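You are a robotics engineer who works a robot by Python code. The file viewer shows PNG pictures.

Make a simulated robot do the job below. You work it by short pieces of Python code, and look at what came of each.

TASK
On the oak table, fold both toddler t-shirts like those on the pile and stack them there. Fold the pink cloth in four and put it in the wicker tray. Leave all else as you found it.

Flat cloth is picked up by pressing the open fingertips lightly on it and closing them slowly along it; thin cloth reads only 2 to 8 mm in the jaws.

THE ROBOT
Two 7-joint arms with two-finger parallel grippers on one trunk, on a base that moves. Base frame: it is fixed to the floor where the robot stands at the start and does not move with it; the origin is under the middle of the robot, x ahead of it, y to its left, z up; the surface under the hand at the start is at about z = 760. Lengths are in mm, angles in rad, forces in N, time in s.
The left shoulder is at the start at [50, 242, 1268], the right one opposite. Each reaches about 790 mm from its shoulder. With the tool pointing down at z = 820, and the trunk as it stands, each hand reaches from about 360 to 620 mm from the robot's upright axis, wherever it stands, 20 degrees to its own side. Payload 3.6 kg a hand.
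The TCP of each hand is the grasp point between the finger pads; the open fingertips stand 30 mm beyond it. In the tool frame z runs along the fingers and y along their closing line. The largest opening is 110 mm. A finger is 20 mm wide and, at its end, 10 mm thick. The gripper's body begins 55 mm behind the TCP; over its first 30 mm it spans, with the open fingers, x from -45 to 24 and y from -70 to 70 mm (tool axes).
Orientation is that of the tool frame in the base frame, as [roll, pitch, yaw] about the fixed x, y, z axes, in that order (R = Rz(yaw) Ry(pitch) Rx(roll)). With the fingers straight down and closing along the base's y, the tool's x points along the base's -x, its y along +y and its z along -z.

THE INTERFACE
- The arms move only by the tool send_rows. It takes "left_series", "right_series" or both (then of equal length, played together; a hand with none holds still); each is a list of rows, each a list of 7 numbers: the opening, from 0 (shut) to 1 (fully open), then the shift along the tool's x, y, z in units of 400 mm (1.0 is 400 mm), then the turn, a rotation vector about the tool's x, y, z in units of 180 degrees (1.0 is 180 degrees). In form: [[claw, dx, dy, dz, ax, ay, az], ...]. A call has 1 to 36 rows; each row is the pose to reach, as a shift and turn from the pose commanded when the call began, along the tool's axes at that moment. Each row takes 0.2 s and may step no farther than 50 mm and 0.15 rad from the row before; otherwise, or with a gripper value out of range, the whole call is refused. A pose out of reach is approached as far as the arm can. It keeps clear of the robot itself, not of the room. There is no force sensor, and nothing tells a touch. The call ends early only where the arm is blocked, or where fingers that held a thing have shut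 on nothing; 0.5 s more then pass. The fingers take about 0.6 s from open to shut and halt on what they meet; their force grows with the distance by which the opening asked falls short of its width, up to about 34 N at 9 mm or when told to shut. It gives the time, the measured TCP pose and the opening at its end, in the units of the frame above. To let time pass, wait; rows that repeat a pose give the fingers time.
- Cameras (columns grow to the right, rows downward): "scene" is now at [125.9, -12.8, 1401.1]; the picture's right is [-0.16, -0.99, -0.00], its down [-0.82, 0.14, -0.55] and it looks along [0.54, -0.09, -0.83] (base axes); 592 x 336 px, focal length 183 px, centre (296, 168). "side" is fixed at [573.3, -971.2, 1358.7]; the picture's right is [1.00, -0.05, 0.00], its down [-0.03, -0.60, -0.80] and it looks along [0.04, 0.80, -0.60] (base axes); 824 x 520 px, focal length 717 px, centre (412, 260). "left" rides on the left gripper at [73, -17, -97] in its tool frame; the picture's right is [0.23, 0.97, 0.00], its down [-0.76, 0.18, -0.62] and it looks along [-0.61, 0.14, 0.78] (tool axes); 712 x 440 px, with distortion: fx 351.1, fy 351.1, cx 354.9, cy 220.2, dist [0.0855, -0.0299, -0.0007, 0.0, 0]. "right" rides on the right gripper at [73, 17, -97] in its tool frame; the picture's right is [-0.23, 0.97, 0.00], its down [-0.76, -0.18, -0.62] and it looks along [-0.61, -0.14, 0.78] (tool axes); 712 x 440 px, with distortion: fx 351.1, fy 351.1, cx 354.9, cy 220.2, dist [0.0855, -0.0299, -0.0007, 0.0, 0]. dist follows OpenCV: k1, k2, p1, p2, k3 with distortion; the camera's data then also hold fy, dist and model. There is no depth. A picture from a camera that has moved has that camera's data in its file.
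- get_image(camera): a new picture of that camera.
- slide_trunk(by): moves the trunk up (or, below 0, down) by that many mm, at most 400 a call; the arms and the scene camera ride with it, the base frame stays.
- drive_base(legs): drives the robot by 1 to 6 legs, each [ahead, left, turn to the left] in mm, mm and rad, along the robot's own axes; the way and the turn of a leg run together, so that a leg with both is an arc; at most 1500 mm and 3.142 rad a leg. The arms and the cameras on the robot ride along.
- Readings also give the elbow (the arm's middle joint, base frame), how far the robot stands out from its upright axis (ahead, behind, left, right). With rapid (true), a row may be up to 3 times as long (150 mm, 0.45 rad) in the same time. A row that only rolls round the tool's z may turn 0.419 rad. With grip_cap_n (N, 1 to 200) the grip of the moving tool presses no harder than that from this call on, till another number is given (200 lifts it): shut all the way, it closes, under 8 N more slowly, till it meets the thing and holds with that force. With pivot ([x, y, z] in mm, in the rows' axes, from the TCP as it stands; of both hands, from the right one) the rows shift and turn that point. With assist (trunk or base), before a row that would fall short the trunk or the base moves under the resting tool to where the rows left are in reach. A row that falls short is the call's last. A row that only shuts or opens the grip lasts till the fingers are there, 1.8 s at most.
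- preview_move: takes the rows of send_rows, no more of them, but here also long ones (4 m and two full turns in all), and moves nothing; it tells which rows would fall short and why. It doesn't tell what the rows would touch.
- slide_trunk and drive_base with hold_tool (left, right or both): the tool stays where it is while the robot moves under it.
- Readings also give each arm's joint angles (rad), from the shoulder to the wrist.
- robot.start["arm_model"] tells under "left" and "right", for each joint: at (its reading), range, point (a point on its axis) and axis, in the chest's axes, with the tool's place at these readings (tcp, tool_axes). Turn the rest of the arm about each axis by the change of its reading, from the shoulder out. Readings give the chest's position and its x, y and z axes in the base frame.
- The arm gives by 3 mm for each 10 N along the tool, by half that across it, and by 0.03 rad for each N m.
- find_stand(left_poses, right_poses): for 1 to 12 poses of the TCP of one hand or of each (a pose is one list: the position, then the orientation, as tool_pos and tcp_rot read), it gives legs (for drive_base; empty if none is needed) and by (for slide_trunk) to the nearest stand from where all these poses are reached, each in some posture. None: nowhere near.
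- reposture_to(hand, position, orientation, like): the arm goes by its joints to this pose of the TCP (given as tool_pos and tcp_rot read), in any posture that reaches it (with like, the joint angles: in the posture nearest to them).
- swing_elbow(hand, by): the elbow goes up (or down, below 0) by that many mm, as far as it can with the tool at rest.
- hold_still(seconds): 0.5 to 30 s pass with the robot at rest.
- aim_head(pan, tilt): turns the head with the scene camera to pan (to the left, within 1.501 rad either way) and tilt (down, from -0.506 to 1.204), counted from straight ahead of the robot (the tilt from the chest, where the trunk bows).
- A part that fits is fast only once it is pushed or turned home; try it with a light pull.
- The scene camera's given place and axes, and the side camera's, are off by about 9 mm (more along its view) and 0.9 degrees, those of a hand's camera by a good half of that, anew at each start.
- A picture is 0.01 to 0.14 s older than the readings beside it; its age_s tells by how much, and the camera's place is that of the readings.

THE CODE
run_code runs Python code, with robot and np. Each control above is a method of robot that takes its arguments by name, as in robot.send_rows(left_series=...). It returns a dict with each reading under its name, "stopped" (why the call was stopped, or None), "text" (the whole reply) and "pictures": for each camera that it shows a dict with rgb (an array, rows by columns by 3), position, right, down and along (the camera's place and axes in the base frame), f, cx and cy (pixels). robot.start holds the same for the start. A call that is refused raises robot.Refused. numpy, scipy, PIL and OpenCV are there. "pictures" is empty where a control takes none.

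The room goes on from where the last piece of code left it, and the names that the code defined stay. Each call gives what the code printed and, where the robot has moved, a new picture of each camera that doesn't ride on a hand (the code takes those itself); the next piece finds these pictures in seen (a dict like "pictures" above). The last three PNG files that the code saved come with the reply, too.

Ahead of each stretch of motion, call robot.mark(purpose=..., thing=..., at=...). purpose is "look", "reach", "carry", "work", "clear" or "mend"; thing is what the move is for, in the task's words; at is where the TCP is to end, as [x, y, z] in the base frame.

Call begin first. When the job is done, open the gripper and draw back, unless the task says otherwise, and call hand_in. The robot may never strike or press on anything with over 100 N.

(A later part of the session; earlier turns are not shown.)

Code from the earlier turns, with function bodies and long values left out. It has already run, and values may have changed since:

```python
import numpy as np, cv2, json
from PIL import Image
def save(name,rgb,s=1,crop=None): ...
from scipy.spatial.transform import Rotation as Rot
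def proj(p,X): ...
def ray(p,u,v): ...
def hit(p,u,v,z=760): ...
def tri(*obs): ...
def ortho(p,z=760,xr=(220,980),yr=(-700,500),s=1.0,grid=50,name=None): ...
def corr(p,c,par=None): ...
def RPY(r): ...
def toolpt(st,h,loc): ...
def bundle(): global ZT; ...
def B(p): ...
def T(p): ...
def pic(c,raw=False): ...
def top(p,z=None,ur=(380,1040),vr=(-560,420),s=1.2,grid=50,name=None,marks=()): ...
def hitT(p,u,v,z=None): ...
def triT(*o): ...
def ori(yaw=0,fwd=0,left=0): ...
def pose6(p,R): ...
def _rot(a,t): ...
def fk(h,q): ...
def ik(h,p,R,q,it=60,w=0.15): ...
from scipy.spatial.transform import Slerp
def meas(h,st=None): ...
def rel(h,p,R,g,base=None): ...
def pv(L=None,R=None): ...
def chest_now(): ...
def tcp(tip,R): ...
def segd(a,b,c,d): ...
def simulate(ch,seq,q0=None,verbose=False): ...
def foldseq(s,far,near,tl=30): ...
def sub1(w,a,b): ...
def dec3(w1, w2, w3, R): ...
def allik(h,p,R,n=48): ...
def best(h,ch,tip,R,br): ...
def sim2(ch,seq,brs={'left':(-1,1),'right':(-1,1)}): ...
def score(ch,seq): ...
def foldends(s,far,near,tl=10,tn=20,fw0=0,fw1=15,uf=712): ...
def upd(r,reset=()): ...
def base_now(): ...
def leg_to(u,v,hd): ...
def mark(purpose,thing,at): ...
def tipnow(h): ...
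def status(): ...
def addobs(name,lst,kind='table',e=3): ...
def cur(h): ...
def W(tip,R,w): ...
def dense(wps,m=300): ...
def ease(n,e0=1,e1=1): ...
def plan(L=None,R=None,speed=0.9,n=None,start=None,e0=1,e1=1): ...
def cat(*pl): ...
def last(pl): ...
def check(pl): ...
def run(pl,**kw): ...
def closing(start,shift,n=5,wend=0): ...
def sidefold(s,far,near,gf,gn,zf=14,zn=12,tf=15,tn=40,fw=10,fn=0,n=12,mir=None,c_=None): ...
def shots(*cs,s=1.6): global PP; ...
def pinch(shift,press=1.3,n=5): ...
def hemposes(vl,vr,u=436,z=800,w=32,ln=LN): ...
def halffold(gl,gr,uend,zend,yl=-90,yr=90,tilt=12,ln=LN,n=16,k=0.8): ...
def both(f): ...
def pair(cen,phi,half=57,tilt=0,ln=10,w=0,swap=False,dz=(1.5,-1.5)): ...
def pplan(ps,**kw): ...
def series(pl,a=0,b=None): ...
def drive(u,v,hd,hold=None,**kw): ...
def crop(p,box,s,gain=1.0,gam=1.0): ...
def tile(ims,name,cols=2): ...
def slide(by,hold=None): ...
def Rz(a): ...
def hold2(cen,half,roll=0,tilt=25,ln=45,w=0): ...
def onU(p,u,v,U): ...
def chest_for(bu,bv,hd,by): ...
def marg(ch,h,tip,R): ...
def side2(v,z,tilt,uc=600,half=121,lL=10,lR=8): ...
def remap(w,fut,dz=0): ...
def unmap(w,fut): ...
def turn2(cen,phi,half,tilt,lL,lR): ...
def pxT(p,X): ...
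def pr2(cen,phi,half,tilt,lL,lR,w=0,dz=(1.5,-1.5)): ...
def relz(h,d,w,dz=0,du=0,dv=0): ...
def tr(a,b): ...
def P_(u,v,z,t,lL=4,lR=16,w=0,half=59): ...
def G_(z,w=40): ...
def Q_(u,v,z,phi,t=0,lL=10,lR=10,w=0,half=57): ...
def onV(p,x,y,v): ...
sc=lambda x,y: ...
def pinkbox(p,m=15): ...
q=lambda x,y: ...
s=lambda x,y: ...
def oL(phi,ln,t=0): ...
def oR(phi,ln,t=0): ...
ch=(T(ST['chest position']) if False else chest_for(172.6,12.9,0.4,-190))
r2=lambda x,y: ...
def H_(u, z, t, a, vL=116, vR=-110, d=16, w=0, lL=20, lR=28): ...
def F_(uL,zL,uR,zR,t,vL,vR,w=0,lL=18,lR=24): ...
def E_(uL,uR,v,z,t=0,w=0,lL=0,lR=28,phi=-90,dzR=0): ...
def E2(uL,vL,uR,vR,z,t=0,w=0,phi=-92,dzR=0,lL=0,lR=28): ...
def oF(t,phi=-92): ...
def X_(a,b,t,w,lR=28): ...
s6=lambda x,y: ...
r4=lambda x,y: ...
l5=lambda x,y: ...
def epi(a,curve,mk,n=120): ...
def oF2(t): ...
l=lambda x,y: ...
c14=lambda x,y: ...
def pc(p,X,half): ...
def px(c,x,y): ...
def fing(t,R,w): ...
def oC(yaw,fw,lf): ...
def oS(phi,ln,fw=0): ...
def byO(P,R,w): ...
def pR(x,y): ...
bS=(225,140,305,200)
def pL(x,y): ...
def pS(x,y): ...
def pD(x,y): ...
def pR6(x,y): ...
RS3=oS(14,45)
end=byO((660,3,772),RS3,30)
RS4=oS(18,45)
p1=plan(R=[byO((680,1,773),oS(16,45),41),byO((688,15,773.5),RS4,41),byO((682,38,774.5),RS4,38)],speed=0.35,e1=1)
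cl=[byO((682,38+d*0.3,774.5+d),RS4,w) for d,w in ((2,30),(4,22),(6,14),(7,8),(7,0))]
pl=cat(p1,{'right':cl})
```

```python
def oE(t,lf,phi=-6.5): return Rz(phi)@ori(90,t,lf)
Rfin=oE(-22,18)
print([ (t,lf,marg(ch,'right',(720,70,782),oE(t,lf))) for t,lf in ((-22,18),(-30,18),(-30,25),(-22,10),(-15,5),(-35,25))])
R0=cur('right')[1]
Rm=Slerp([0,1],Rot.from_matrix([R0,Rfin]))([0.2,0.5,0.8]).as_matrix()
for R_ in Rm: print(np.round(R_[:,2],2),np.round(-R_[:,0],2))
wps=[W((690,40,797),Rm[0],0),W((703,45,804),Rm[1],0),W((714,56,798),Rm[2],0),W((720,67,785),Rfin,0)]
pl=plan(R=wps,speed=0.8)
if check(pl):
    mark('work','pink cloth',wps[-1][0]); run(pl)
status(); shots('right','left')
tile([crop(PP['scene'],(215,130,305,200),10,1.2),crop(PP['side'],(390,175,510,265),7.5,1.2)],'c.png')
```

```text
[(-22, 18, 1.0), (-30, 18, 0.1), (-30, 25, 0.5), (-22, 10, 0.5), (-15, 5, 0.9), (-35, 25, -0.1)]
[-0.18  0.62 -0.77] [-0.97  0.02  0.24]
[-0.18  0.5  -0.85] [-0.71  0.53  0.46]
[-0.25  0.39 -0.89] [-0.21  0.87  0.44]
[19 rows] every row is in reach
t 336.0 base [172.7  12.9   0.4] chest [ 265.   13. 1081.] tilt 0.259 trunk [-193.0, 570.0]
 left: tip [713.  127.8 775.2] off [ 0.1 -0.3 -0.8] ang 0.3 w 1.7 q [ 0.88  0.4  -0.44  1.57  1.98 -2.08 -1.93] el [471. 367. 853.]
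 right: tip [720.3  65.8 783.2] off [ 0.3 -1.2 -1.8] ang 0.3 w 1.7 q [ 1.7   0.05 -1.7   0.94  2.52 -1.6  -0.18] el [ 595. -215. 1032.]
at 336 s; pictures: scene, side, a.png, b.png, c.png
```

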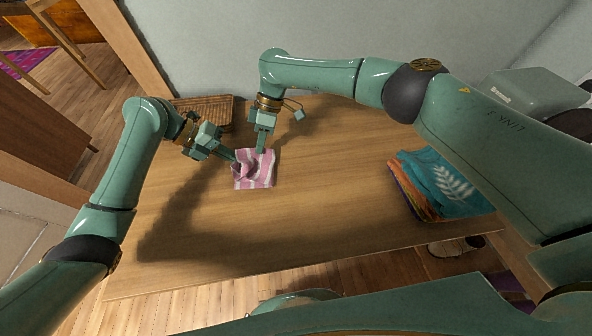

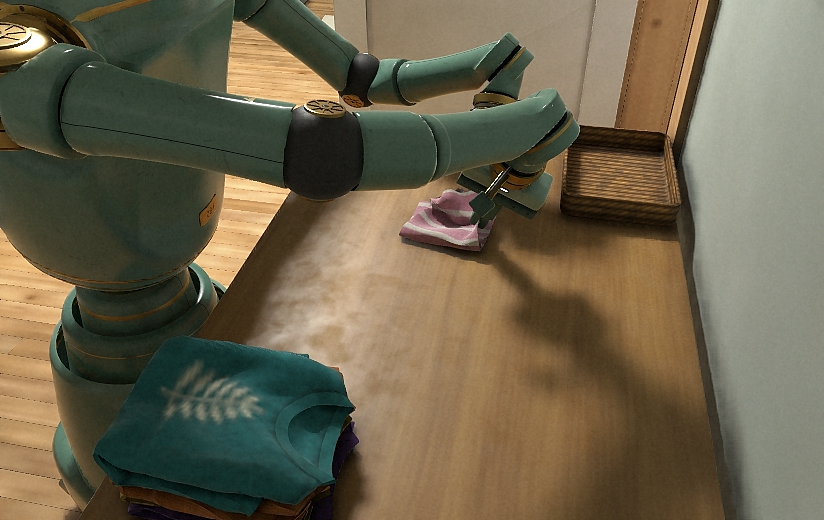

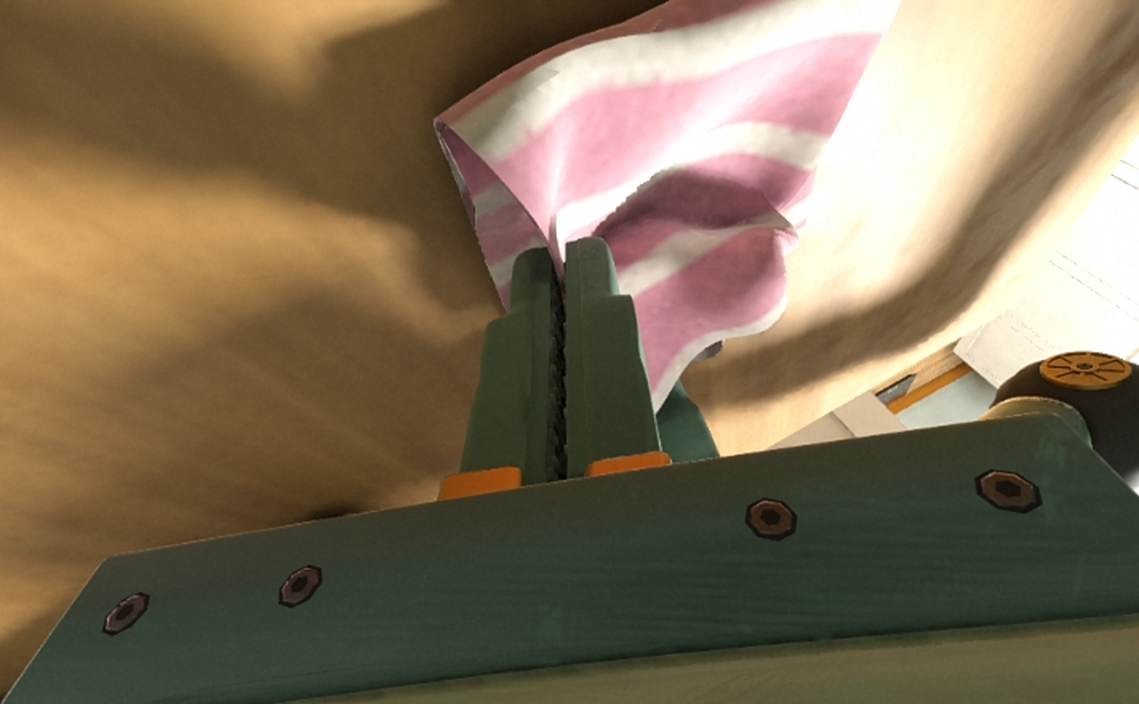

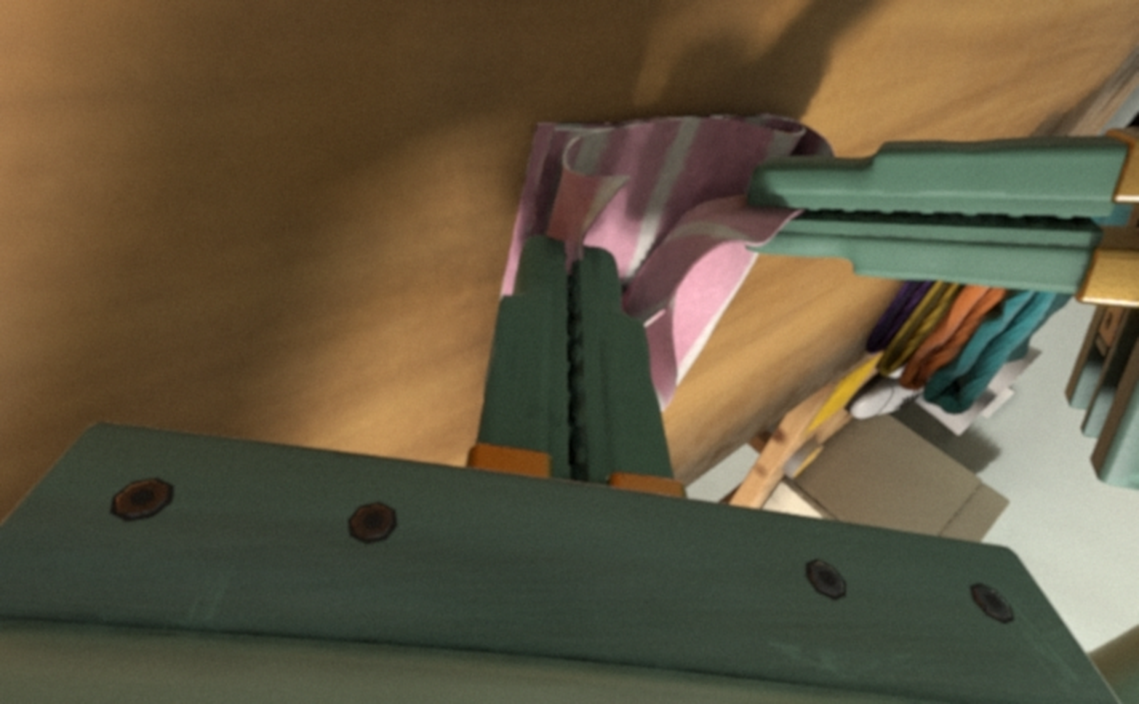

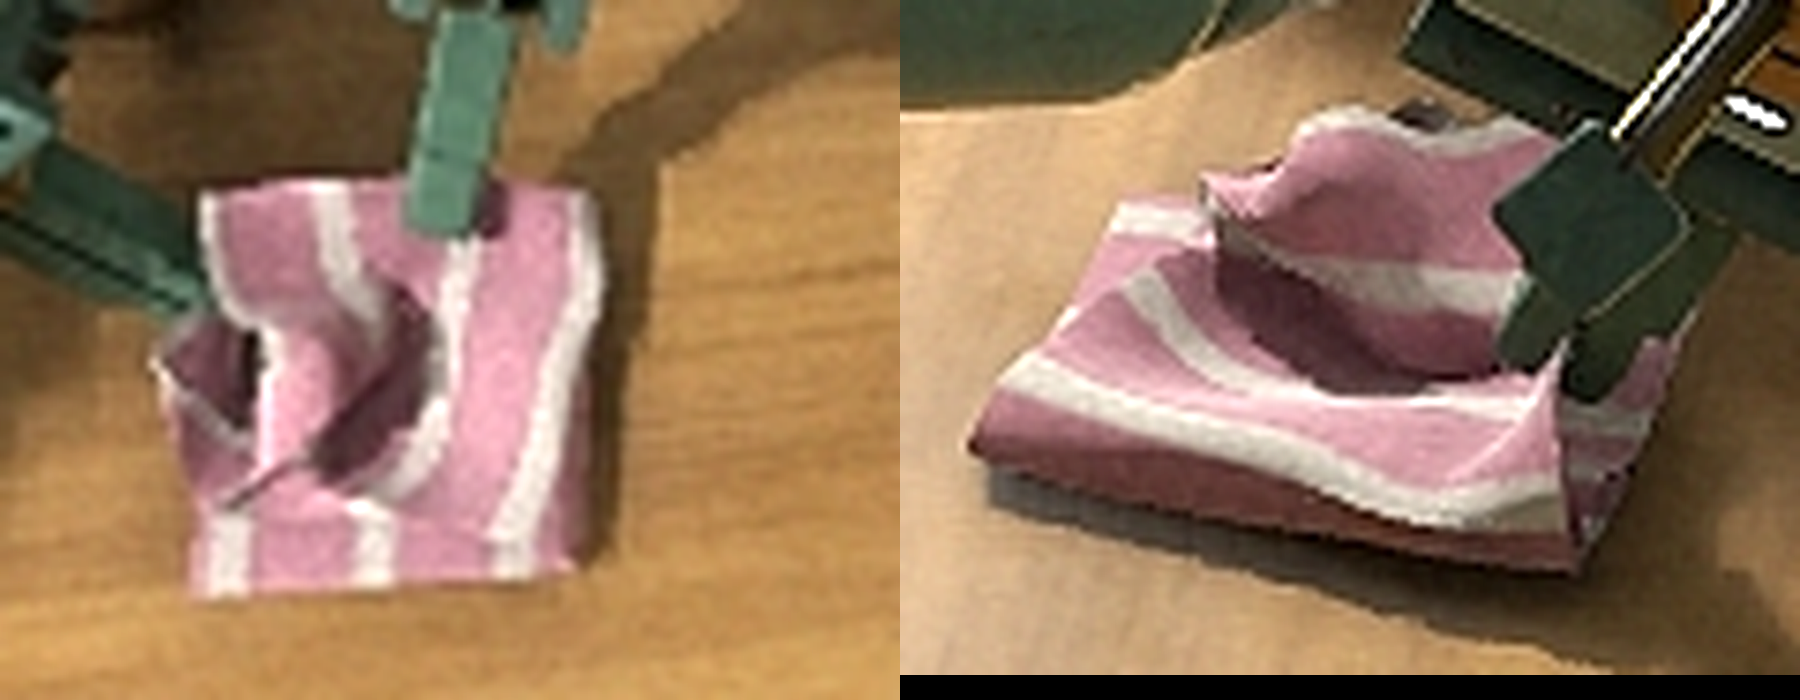

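```python
def pS(x,y): return (PP['scene'],215+x/10,130+y/10)
def pD(x,y): return (PP['side'],390+(x-900)/7.5,175+y/7.5)
print('near corner?',triT(pD(1203,175),pR6(797,238)),triT(pD(1203,175),pS(222,507)),triT(pD(1203,175),pS(310,462)),triT(pR6(797,238),pS(222,507)))
print('kink',triT(pD(1215,225),pS(312,463)),triT(pR6(775,222),pS(312,463)))
print('bulge',triT(pD(1420,100),pS(158,362)),triT(pR6(722,345),pS(158,362)))
print('outer corner',triT(pS(205,195),(PP['left'],752/1.6,247/1.6)))
print('lower near-left',hitT(*pS(195,600),760).round(),'near right',hitT(*pS(580,572),762).round(), 'far-left',hitT(PP['left'],540/1.6,123/1.6,760).round())
Image.fromarray(crop(PP['right'],(330,40,530,280),4.5,1.1)).save('d.png')
Image.fromarray(crop(PP['left'],(300,50,540,290),4.5,1.4)).save('e.png')
```

```text
near corner? (array([643. , 120.7, 776.6]), array([0.6, 0.6])) (array([642.9, 123.9, 775.8]), array([0.6, 0.6])) (array([646. ,  97.9, 790.7]), array([1.4, 1.4])) (array([642.6, 123.3, 775.5]), array([1.3, 1.3]))
kink (array([650. ,  98.5, 780.6]), array([0.6, 0.6])) (array([653.7, 100.6, 777.9]), array([1.4, 1.4]))
bulge (array([684.4, 138.7, 789.6]), array([0.2, 0.2])) (array([682.9, 137.7, 789.9]), array([1.4, 1.4]))
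outer corner (array([733.7, 117.5, 809.8]), array([8., 8.]))
lower near-left [625. 135. 760.] near right [616.  31. 762.] far-left [746. 130. 760.]
at 336 s; pictures: d.png, e.png
```

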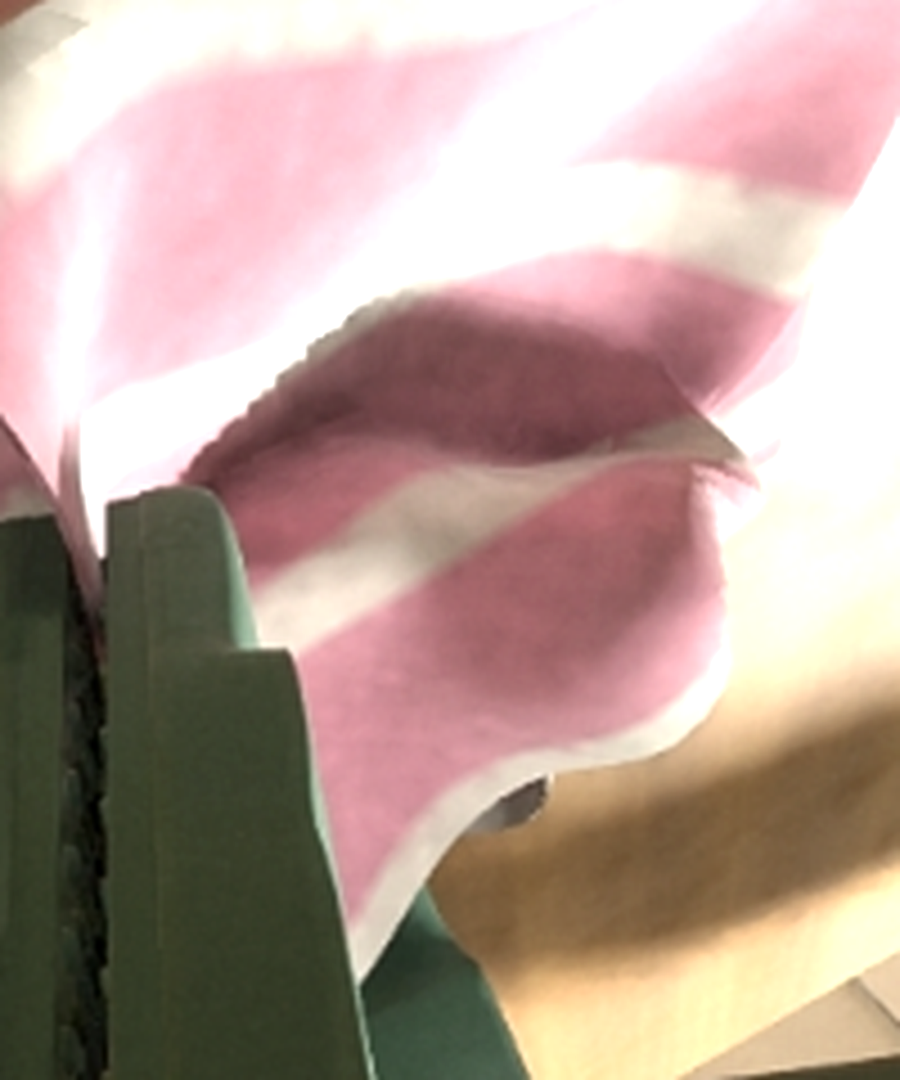

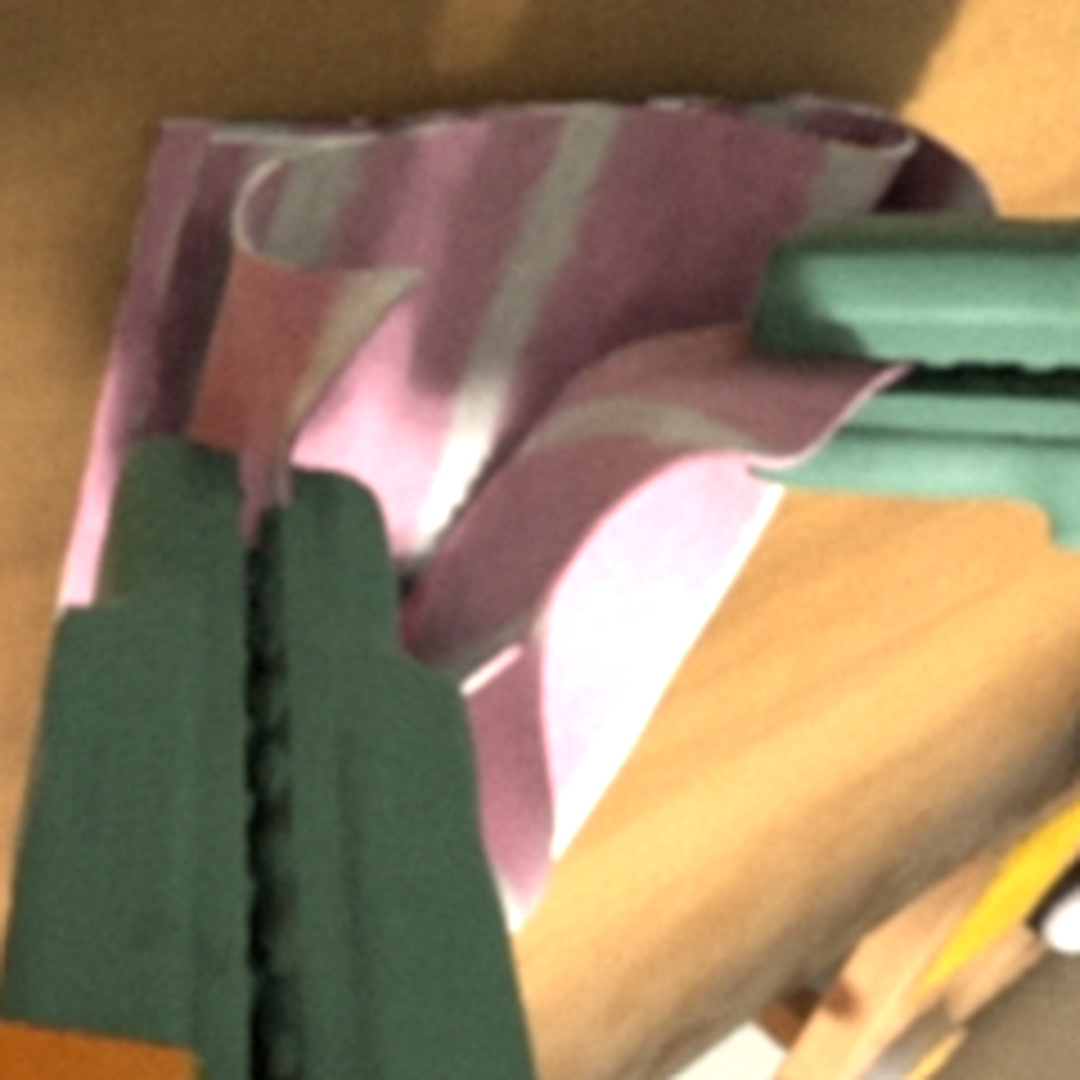

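```python
tL,RL,_=cur('left')
Lw=[W(tL+[0,2,-3],RL,9),W(tL+[0,22,2],RL,10),W((700,172,805),oF2(38),14)]
Rw=[W((721,66,783),oE(-22,17),0),W((722,66,779),oE(-22,15),0),W((724,66,772),oE(-22,10),0)]
pl=plan(L=Lw,R=Rw,n=9)
if check(pl):
    mark('clear','pink cloth inner layer',Lw[-1][0]); run(pl)
status(); shots('right','left')
tile([crop(PP['scene'],(215,130,305,200),10,1.2),crop(PP['side'],(390,175,510,265),7.5,1.2)],'c.png')
```

```text
[9 rows] every row is in reach
t 338.0 base [172.7  12.9   0.4] chest [ 265.   13. 1080.] tilt 0.259 trunk [-193.0, 570.0]
 left: tip [699.5 172.2 804.1] off [-0.4  0.3 -0.9] ang 0.3 w 13.5 q [ 0.9   0.55 -0.44  1.67  2.13 -2.12 -1.86] el [463. 409. 873.]
 right: tip [724.6  65.8 770.9] off [ 0.8 -0.3 -1.2] ang 0.3 w 1.7 q [ 1.68 -0.09 -1.7   0.72  2.54 -1.79 -0.13] el [ 589. -169. 1026.]
at 338 s; pictures: scene, side, a.png, b.png, c.png
```

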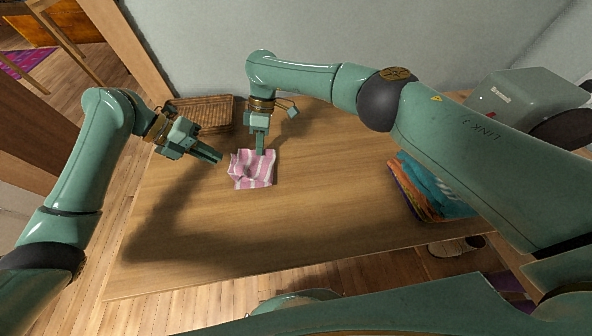

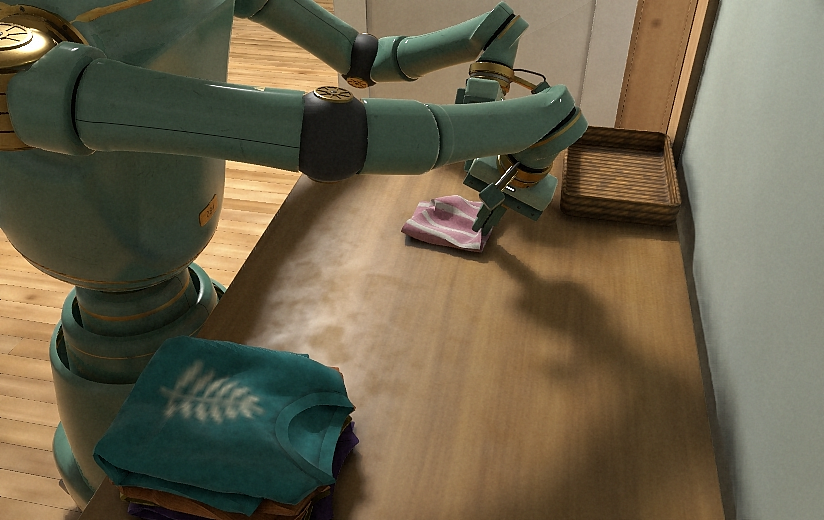

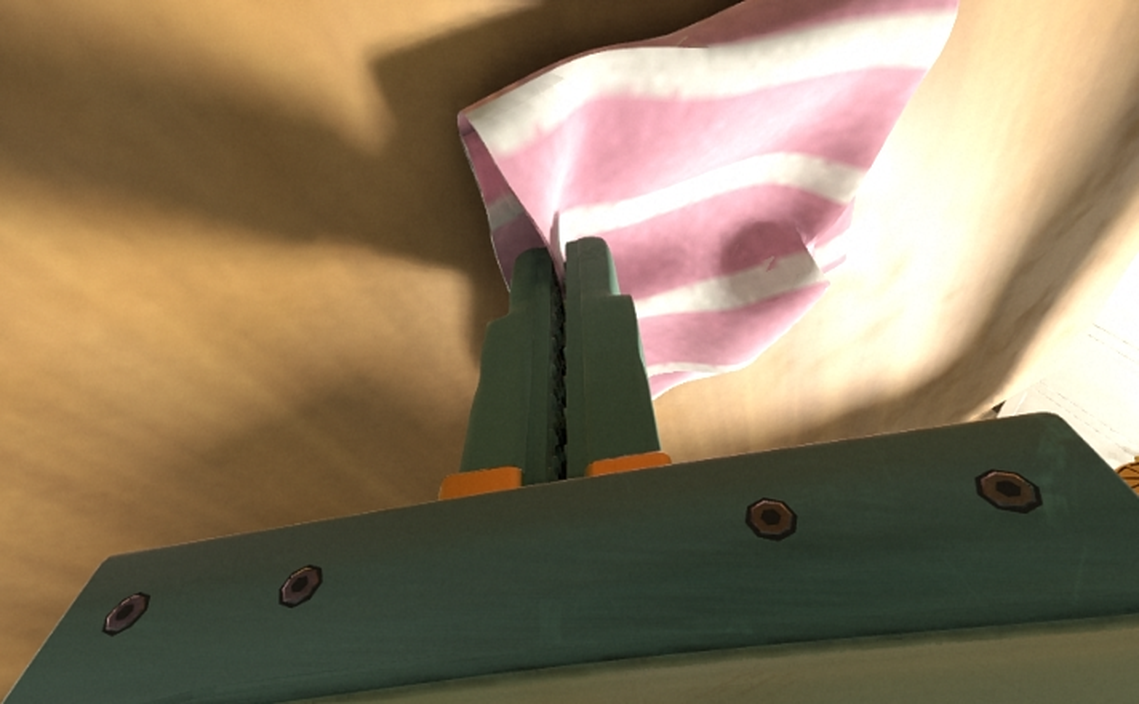

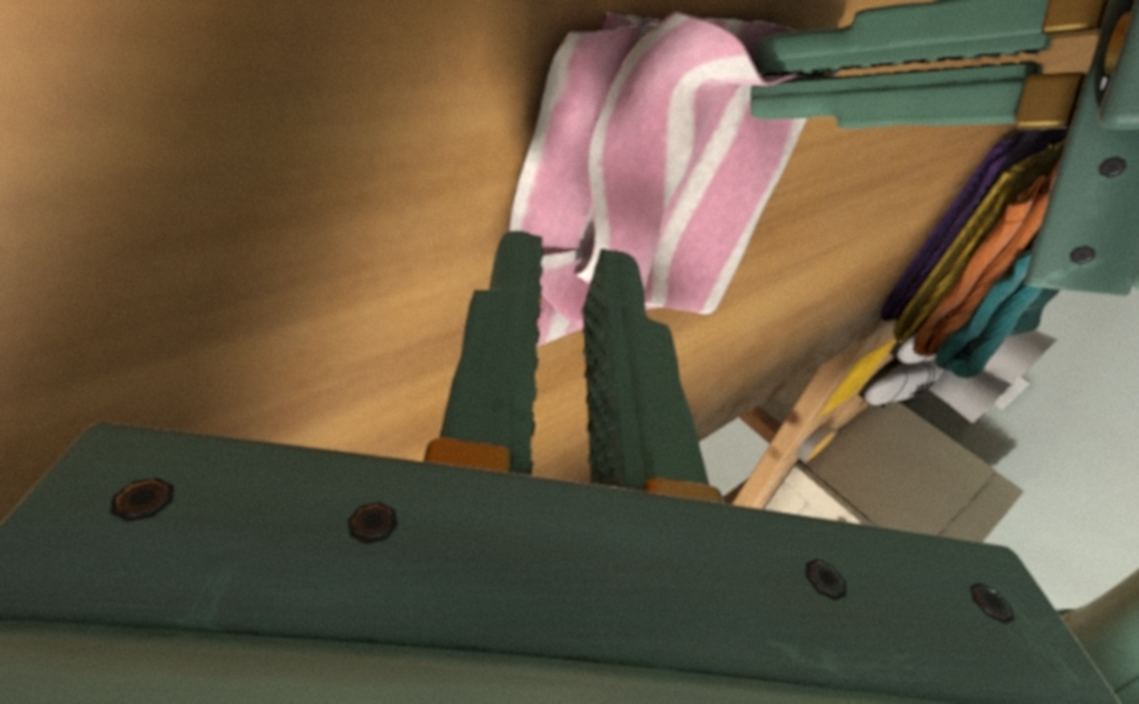

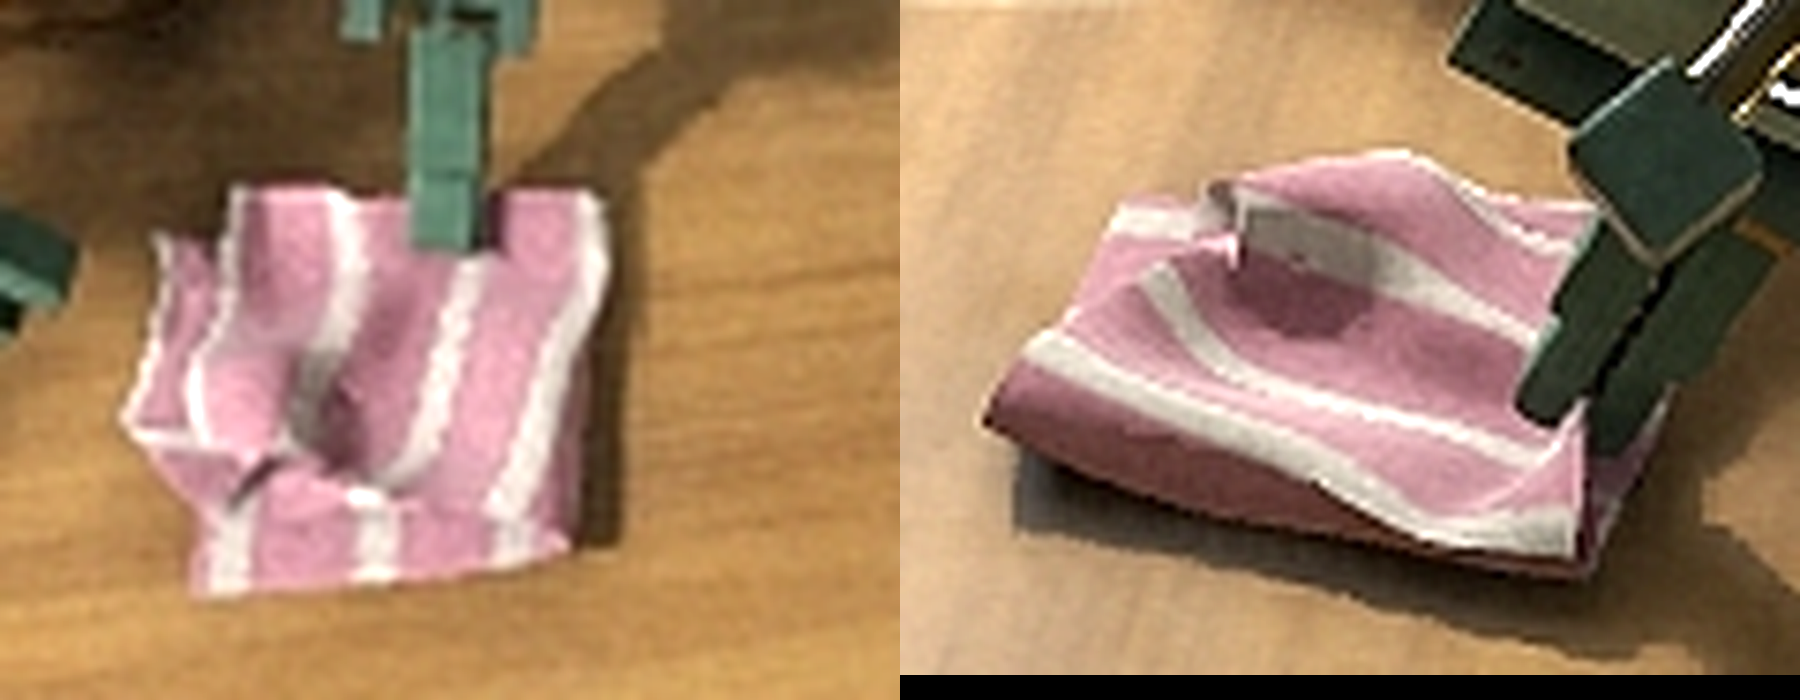

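```python
bL=(290,0,510,230)
Image.fromarray(crop(PP['left'],bL,5,1.2)).save('d.png')
tile([crop(PP['scene'],(222,150,262,195),20,1.2),crop(PP['side'],(410,185,470,230),15,1.2)],'e.png')
def pL(x,y): return (PP['left'],x/1.6,y/1.6)
print('inner far corner',triT(pL(572,33),pS(158,232)))
print('outer corner',triT(pL(680,13),pS(235,190)))
print('inner near',triT(pL(512,240),pS(122,418)))
print('outer bulge',triT(pL(597,160),pS(192,380)),triT(pD(1400,155),pS(192,380)))
print('kink',triT(pD(1238,215),pS(285,450)),triT(pR6(812,255),pS(285,450)))
print('tip',triT(pD(1200,188),pS(228,505)),triT(pR6(830,280),pS(228,505)),triT(pL(580,275),pS(228,505)))
print('lower far-left',hitT(*pL(608,12),760).round(),'near-left',hitT(*pS(193,600),760).round())
```

```text
inner far corner (array([746.5, 148.8, 768.6]), array([2.3, 2.3]))
outer corner (array([752.1, 122.2, 778.4]), array([0.9, 0.9]))
inner near (array([684.5, 158.4, 763.1]), array([1.9, 1.9]))
outer bulge (array([702.2, 133.7, 762.2]), array([6.5, 6.5])) (array([682.2, 131.4, 781.1]), array([0.7, 0.7]))
kink (array([654.4, 105.2, 780.2]), array([1.7, 1.7])) (array([656.3, 105.5, 778.1]), array([1.5, 1.5]))
tip (array([643.3, 122.2, 774.4]), array([1.4, 1.4])) (array([645.4, 123.8, 774.5]), array([0.9, 0.9])) (array([655.3, 125.3, 760.1]), array([2.4, 2.4]))
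lower far-left [747. 132. 760.] near-left [625. 136. 760.]
at 338 s; pictures: d.png, e.png
```

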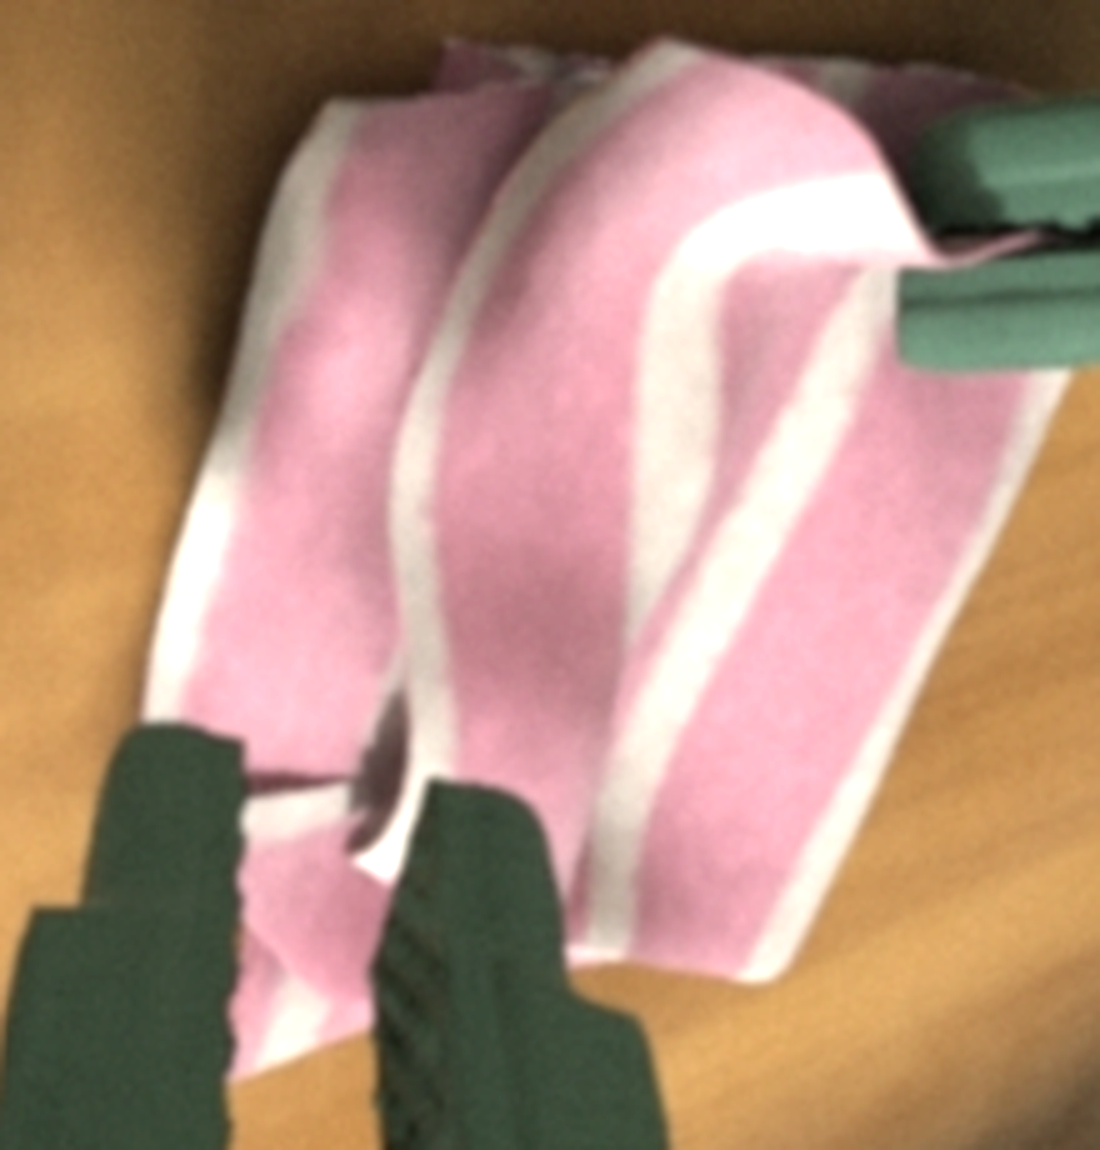

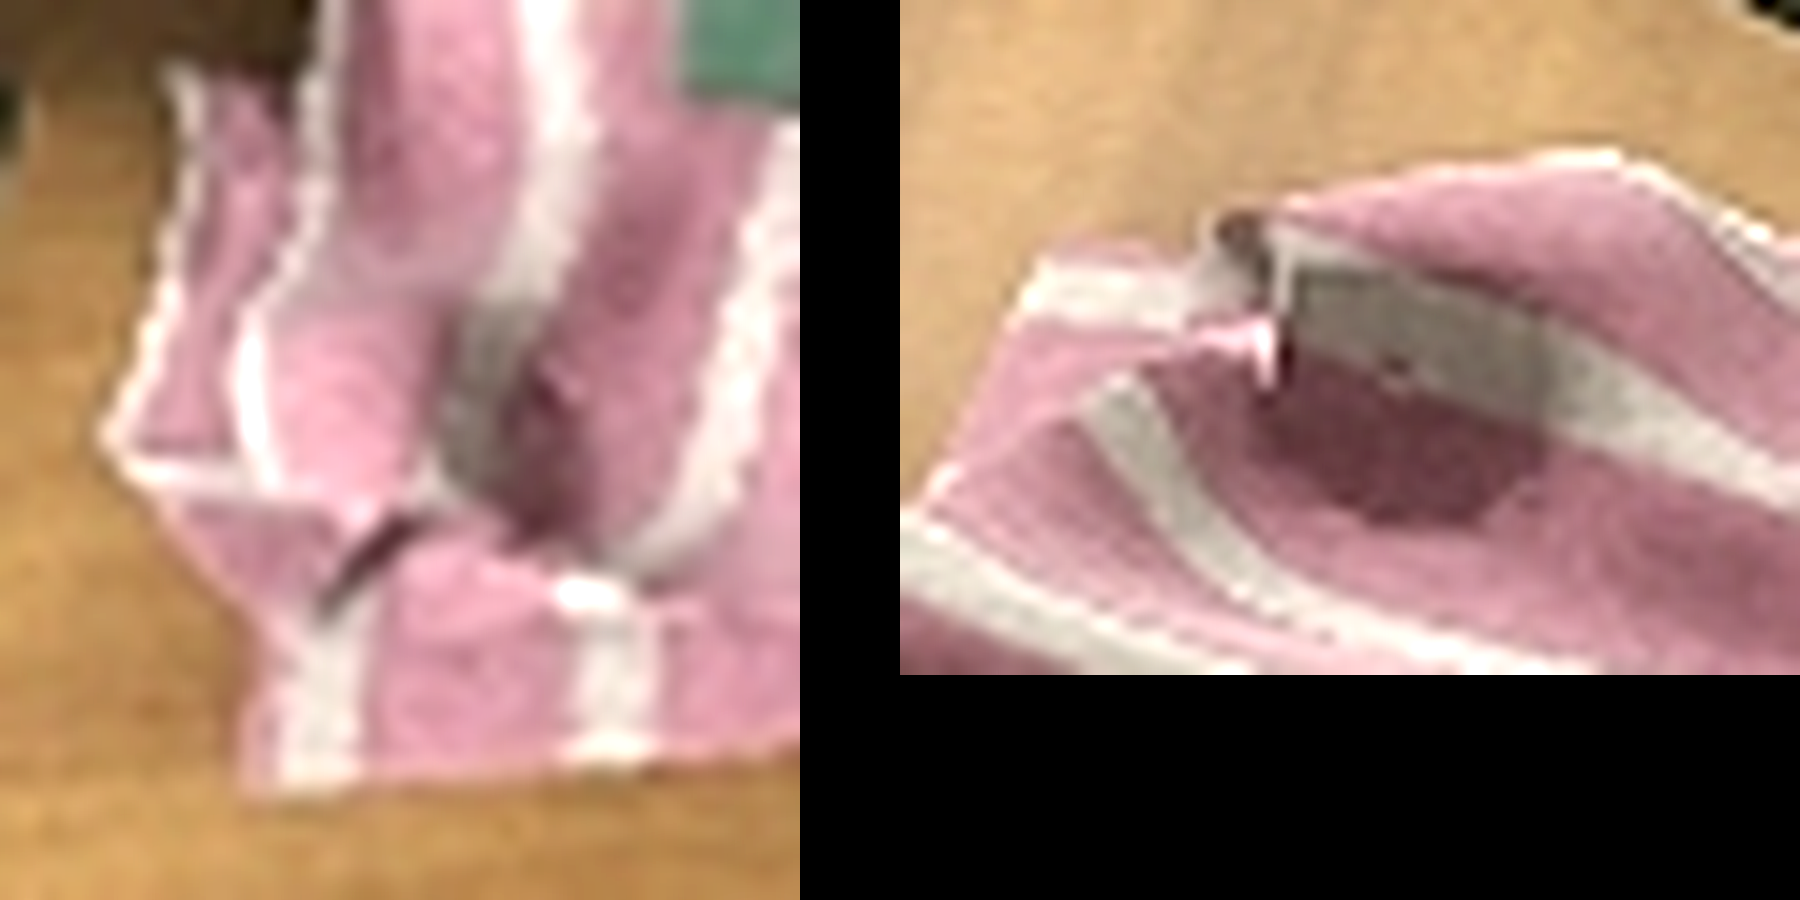

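```python
RLd=oL(-8,28,-18); print(np.round(RLd,2))
pre=W((672,158,800),RLd,28)
pl=plan(L=[pre],speed=0.85)
print(marg(ch,'left',(668,122,770),RLd),marg(ch,'left',(640,135,770),oF2(35)))
if check(pl):
    mark('mend','pink cloth near corner',pre[0]); run(pl)
status(); shots('left')
bL=(230,60,450,290)
Image.fromarray(crop(PP['left'],bL,4.5,1.2)).save('d.png')
tile([crop(PP['scene'],(215,130,305,200),10,1.2),crop(PP['side'],(390,175,510,265),7.5,1.2)],'c.png')
```

```text
[[ 0.05  0.93 -0.36]
 [ 0.89 -0.21 -0.42]
 [-0.46 -0.3  -0.84]]
1.9 3.0
[15 rows] every row is in reach
t 341.6 base [172.7  12.9   0.4] chest [ 265.   13. 1080.] tilt 0.26 trunk [-193.0, 570.0]
 left: tip [672.  157.2 799.4] off [ 0.1 -0.9 -0.6] ang 0.2 w 28.5 q [ 1.32  0.64 -1.07  1.51  2.43 -2.06 -0.21] el [519. 421. 957.]
 right: tip [724.7  65.8 770.9] off [ 0.8 -0.2 -1.2] ang 0.3 w 1.7 q [ 1.68 -0.09 -1.7   0.72  2.54 -1.79 -0.13] el [ 590. -170. 1026.]
at 342 s; pictures: scene, side, a.png, d.png, c.png
```

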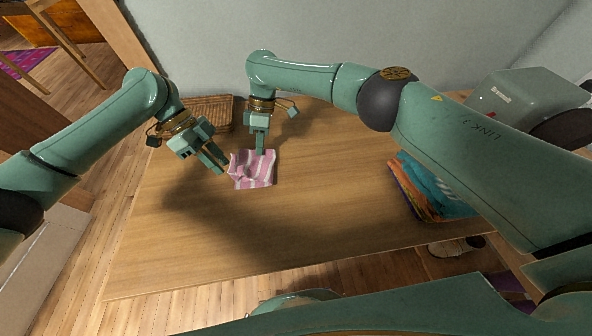

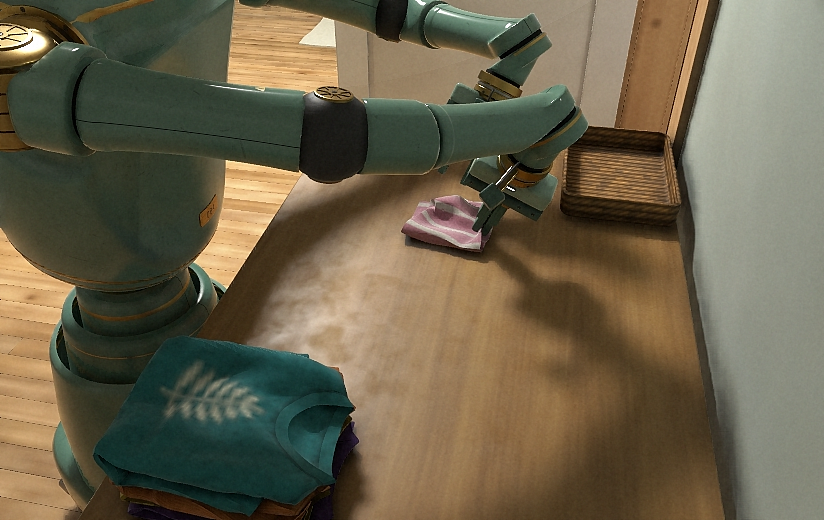

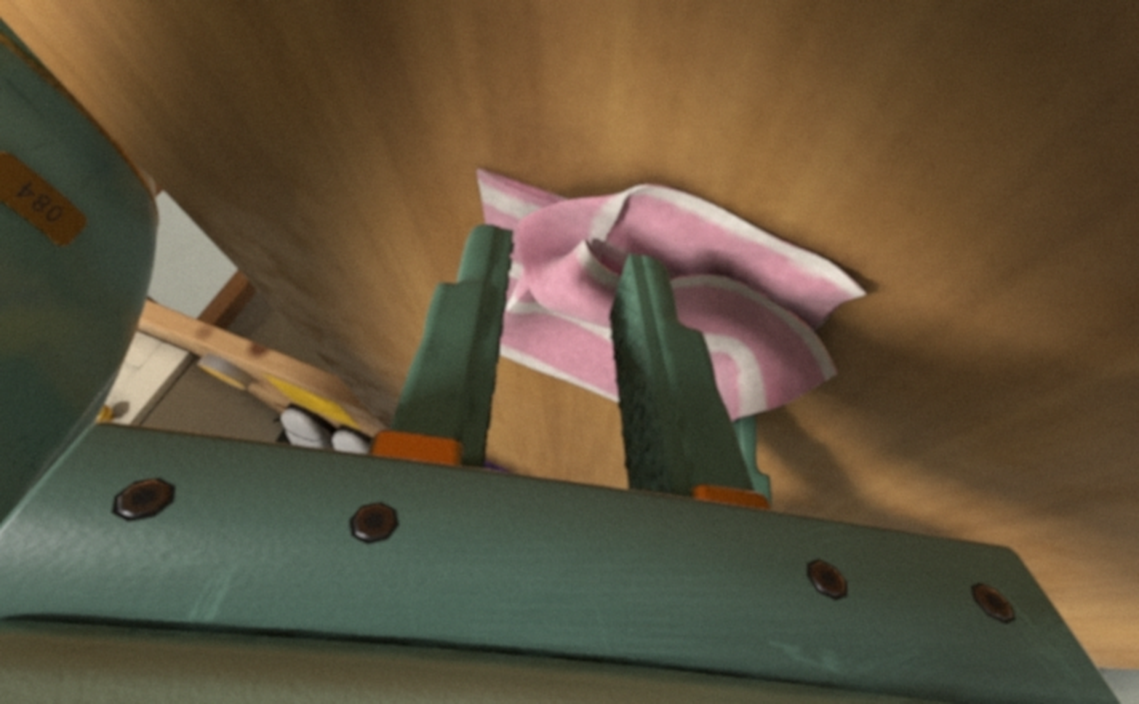

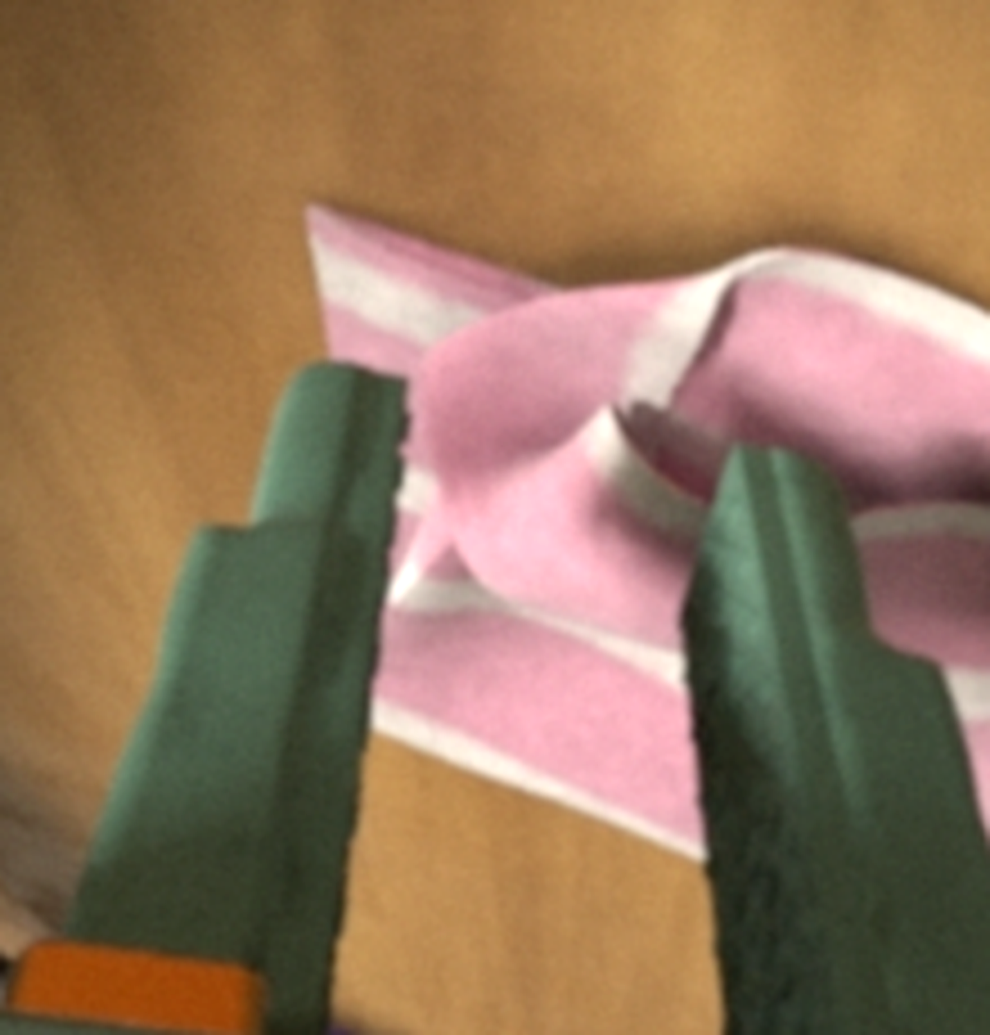

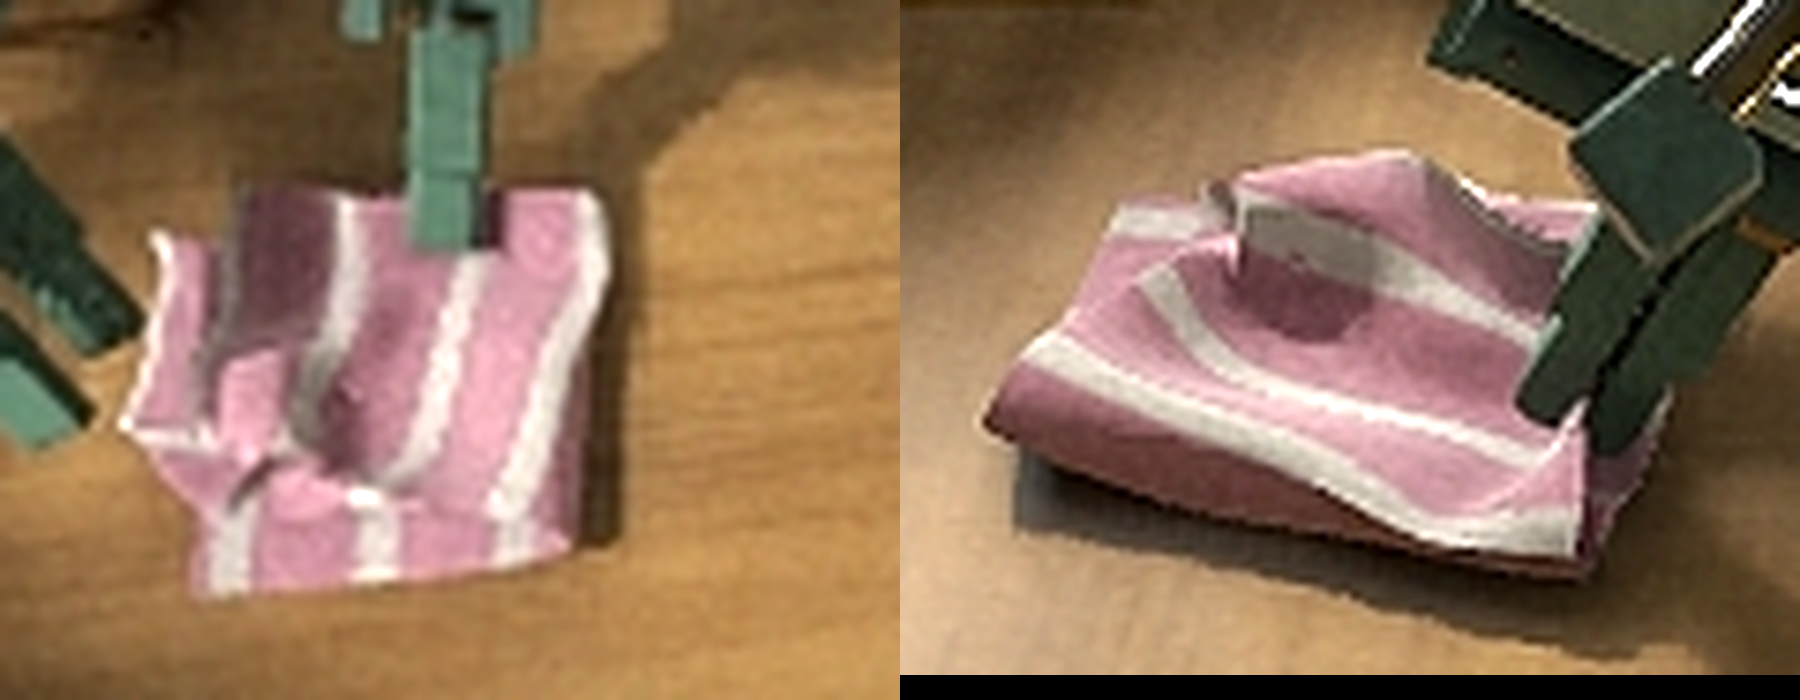

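```python
def pLc(x,y): return (PP['left'],bL[0]+x/4.5,bL[1]+y/4.5)
print('bend',triT(pLc(770,250),pS(122,422)))
for x,y in ((735,280),(700,345),(670,400),(612,405),(640,405),(720,445),(540,293),(425,355),(440,500),(310,207)):
    print((x,y),[hitT(*pLc(x,y),z)[:2].round() for z in (762,767,772,777,782)])
print('scene lip')
for x,y in ((135,432),(170,436),(210,440),(245,458),(195,495),(228,505)):
    print((x,y),[hitT(*pS(x,y),z)[:2].round() for z in (762,767,772,777,782)])
print('inner far corner',triT(pL(865,294),pS(158,232)),'outer',triT(pL(836,374),pS(235,190)))
print('near-left',triT(pLc(310,207),pS(193,600)))
print(fing(tipnow('left'),cur('left')[1],28).round(1))
```

```text
bend (array([681. , 157.1, 764.6]), array([2.1, 2.1]))
(735, 280) [array([676., 150.]), array([677., 156.]), array([678., 162.]), array([680., 167.]), array([681., 173.])]
(700, 345) [array([673., 139.]), array([674., 145.]), array([675., 151.]), array([677., 157.]), array([678., 163.])]
(670, 400) [array([670., 128.]), array([671., 134.]), array([673., 141.]), array([674., 147.]), array([676., 154.])]
(612, 405) [array([662., 123.]), array([664., 130.]), array([666., 137.]), array([668., 143.]), array([670., 150.])]
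(640, 405) [array([666., 125.]), array([668., 132.]), array([669., 138.]), array([671., 145.]), array([673., 152.])]
(720, 445) [array([677., 122.]), array([678., 129.]), array([679., 136.]), array([680., 143.]), array([682., 150.])]
(540, 293) [array([653., 139.]), array([655., 145.]), array([657., 151.]), array([660., 157.]), array([662., 163.])]
(425, 355) [array([637., 120.]), array([640., 127.]), array([642., 134.]), array([645., 141.]), array([648., 148.])]
(440, 500) [array([636.,  88.]), array([639.,  96.]), array([642., 105.]), array([645., 113.]), array([648., 121.])]
(310, 207) [array([623., 140.]), array([627., 146.]), array([631., 152.]), array([634., 158.]), array([638., 164.])]
scene lip
(135, 432) [array([681., 153.]), array([678., 152.]), array([674., 150.]), array([671., 148.]), array([667., 147.])]
(170, 436) [array([678., 143.]), array([675., 142.]), array([671., 140.]), array([668., 139.]), array([664., 137.])]
(210, 440) [array([675., 132.]), array([671., 130.]), array([668., 129.]), array([665., 128.]), array([661., 126.])]
(245, 458) [array([667., 122.]), array([664., 121.]), array([661., 119.]), array([657., 118.]), array([654., 116.])]
(195, 495) [array([657., 136.]), array([654., 134.]), array([651., 133.]), array([648., 131.]), array([644., 130.])]
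(228, 505) [array([652., 126.]), array([649., 125.]), array([646., 124.]), array([643., 122.]), array([640., 121.])]
inner far corner (array([747.1, 147.4, 768.8]), array([1., 1.])) outer (array([751.8, 121.4, 779.1]), array([0.2, 0.2]))
near-left (array([623.2, 136.7, 760.3]), array([1.7, 1.7]))
[[[684.6 145.5 799.9]
  [685.5 163.2 790.6]
  [694.9 161.1 787.7]
  [693.9 143.4 796.9]]

 [[658.5 151.3 808.2]
  [659.4 169.  798.9]
  [650.1 171.  801.9]
  [649.1 153.3 811.1]]]
at 342 s; pictures: none, as the robot has not moved
```

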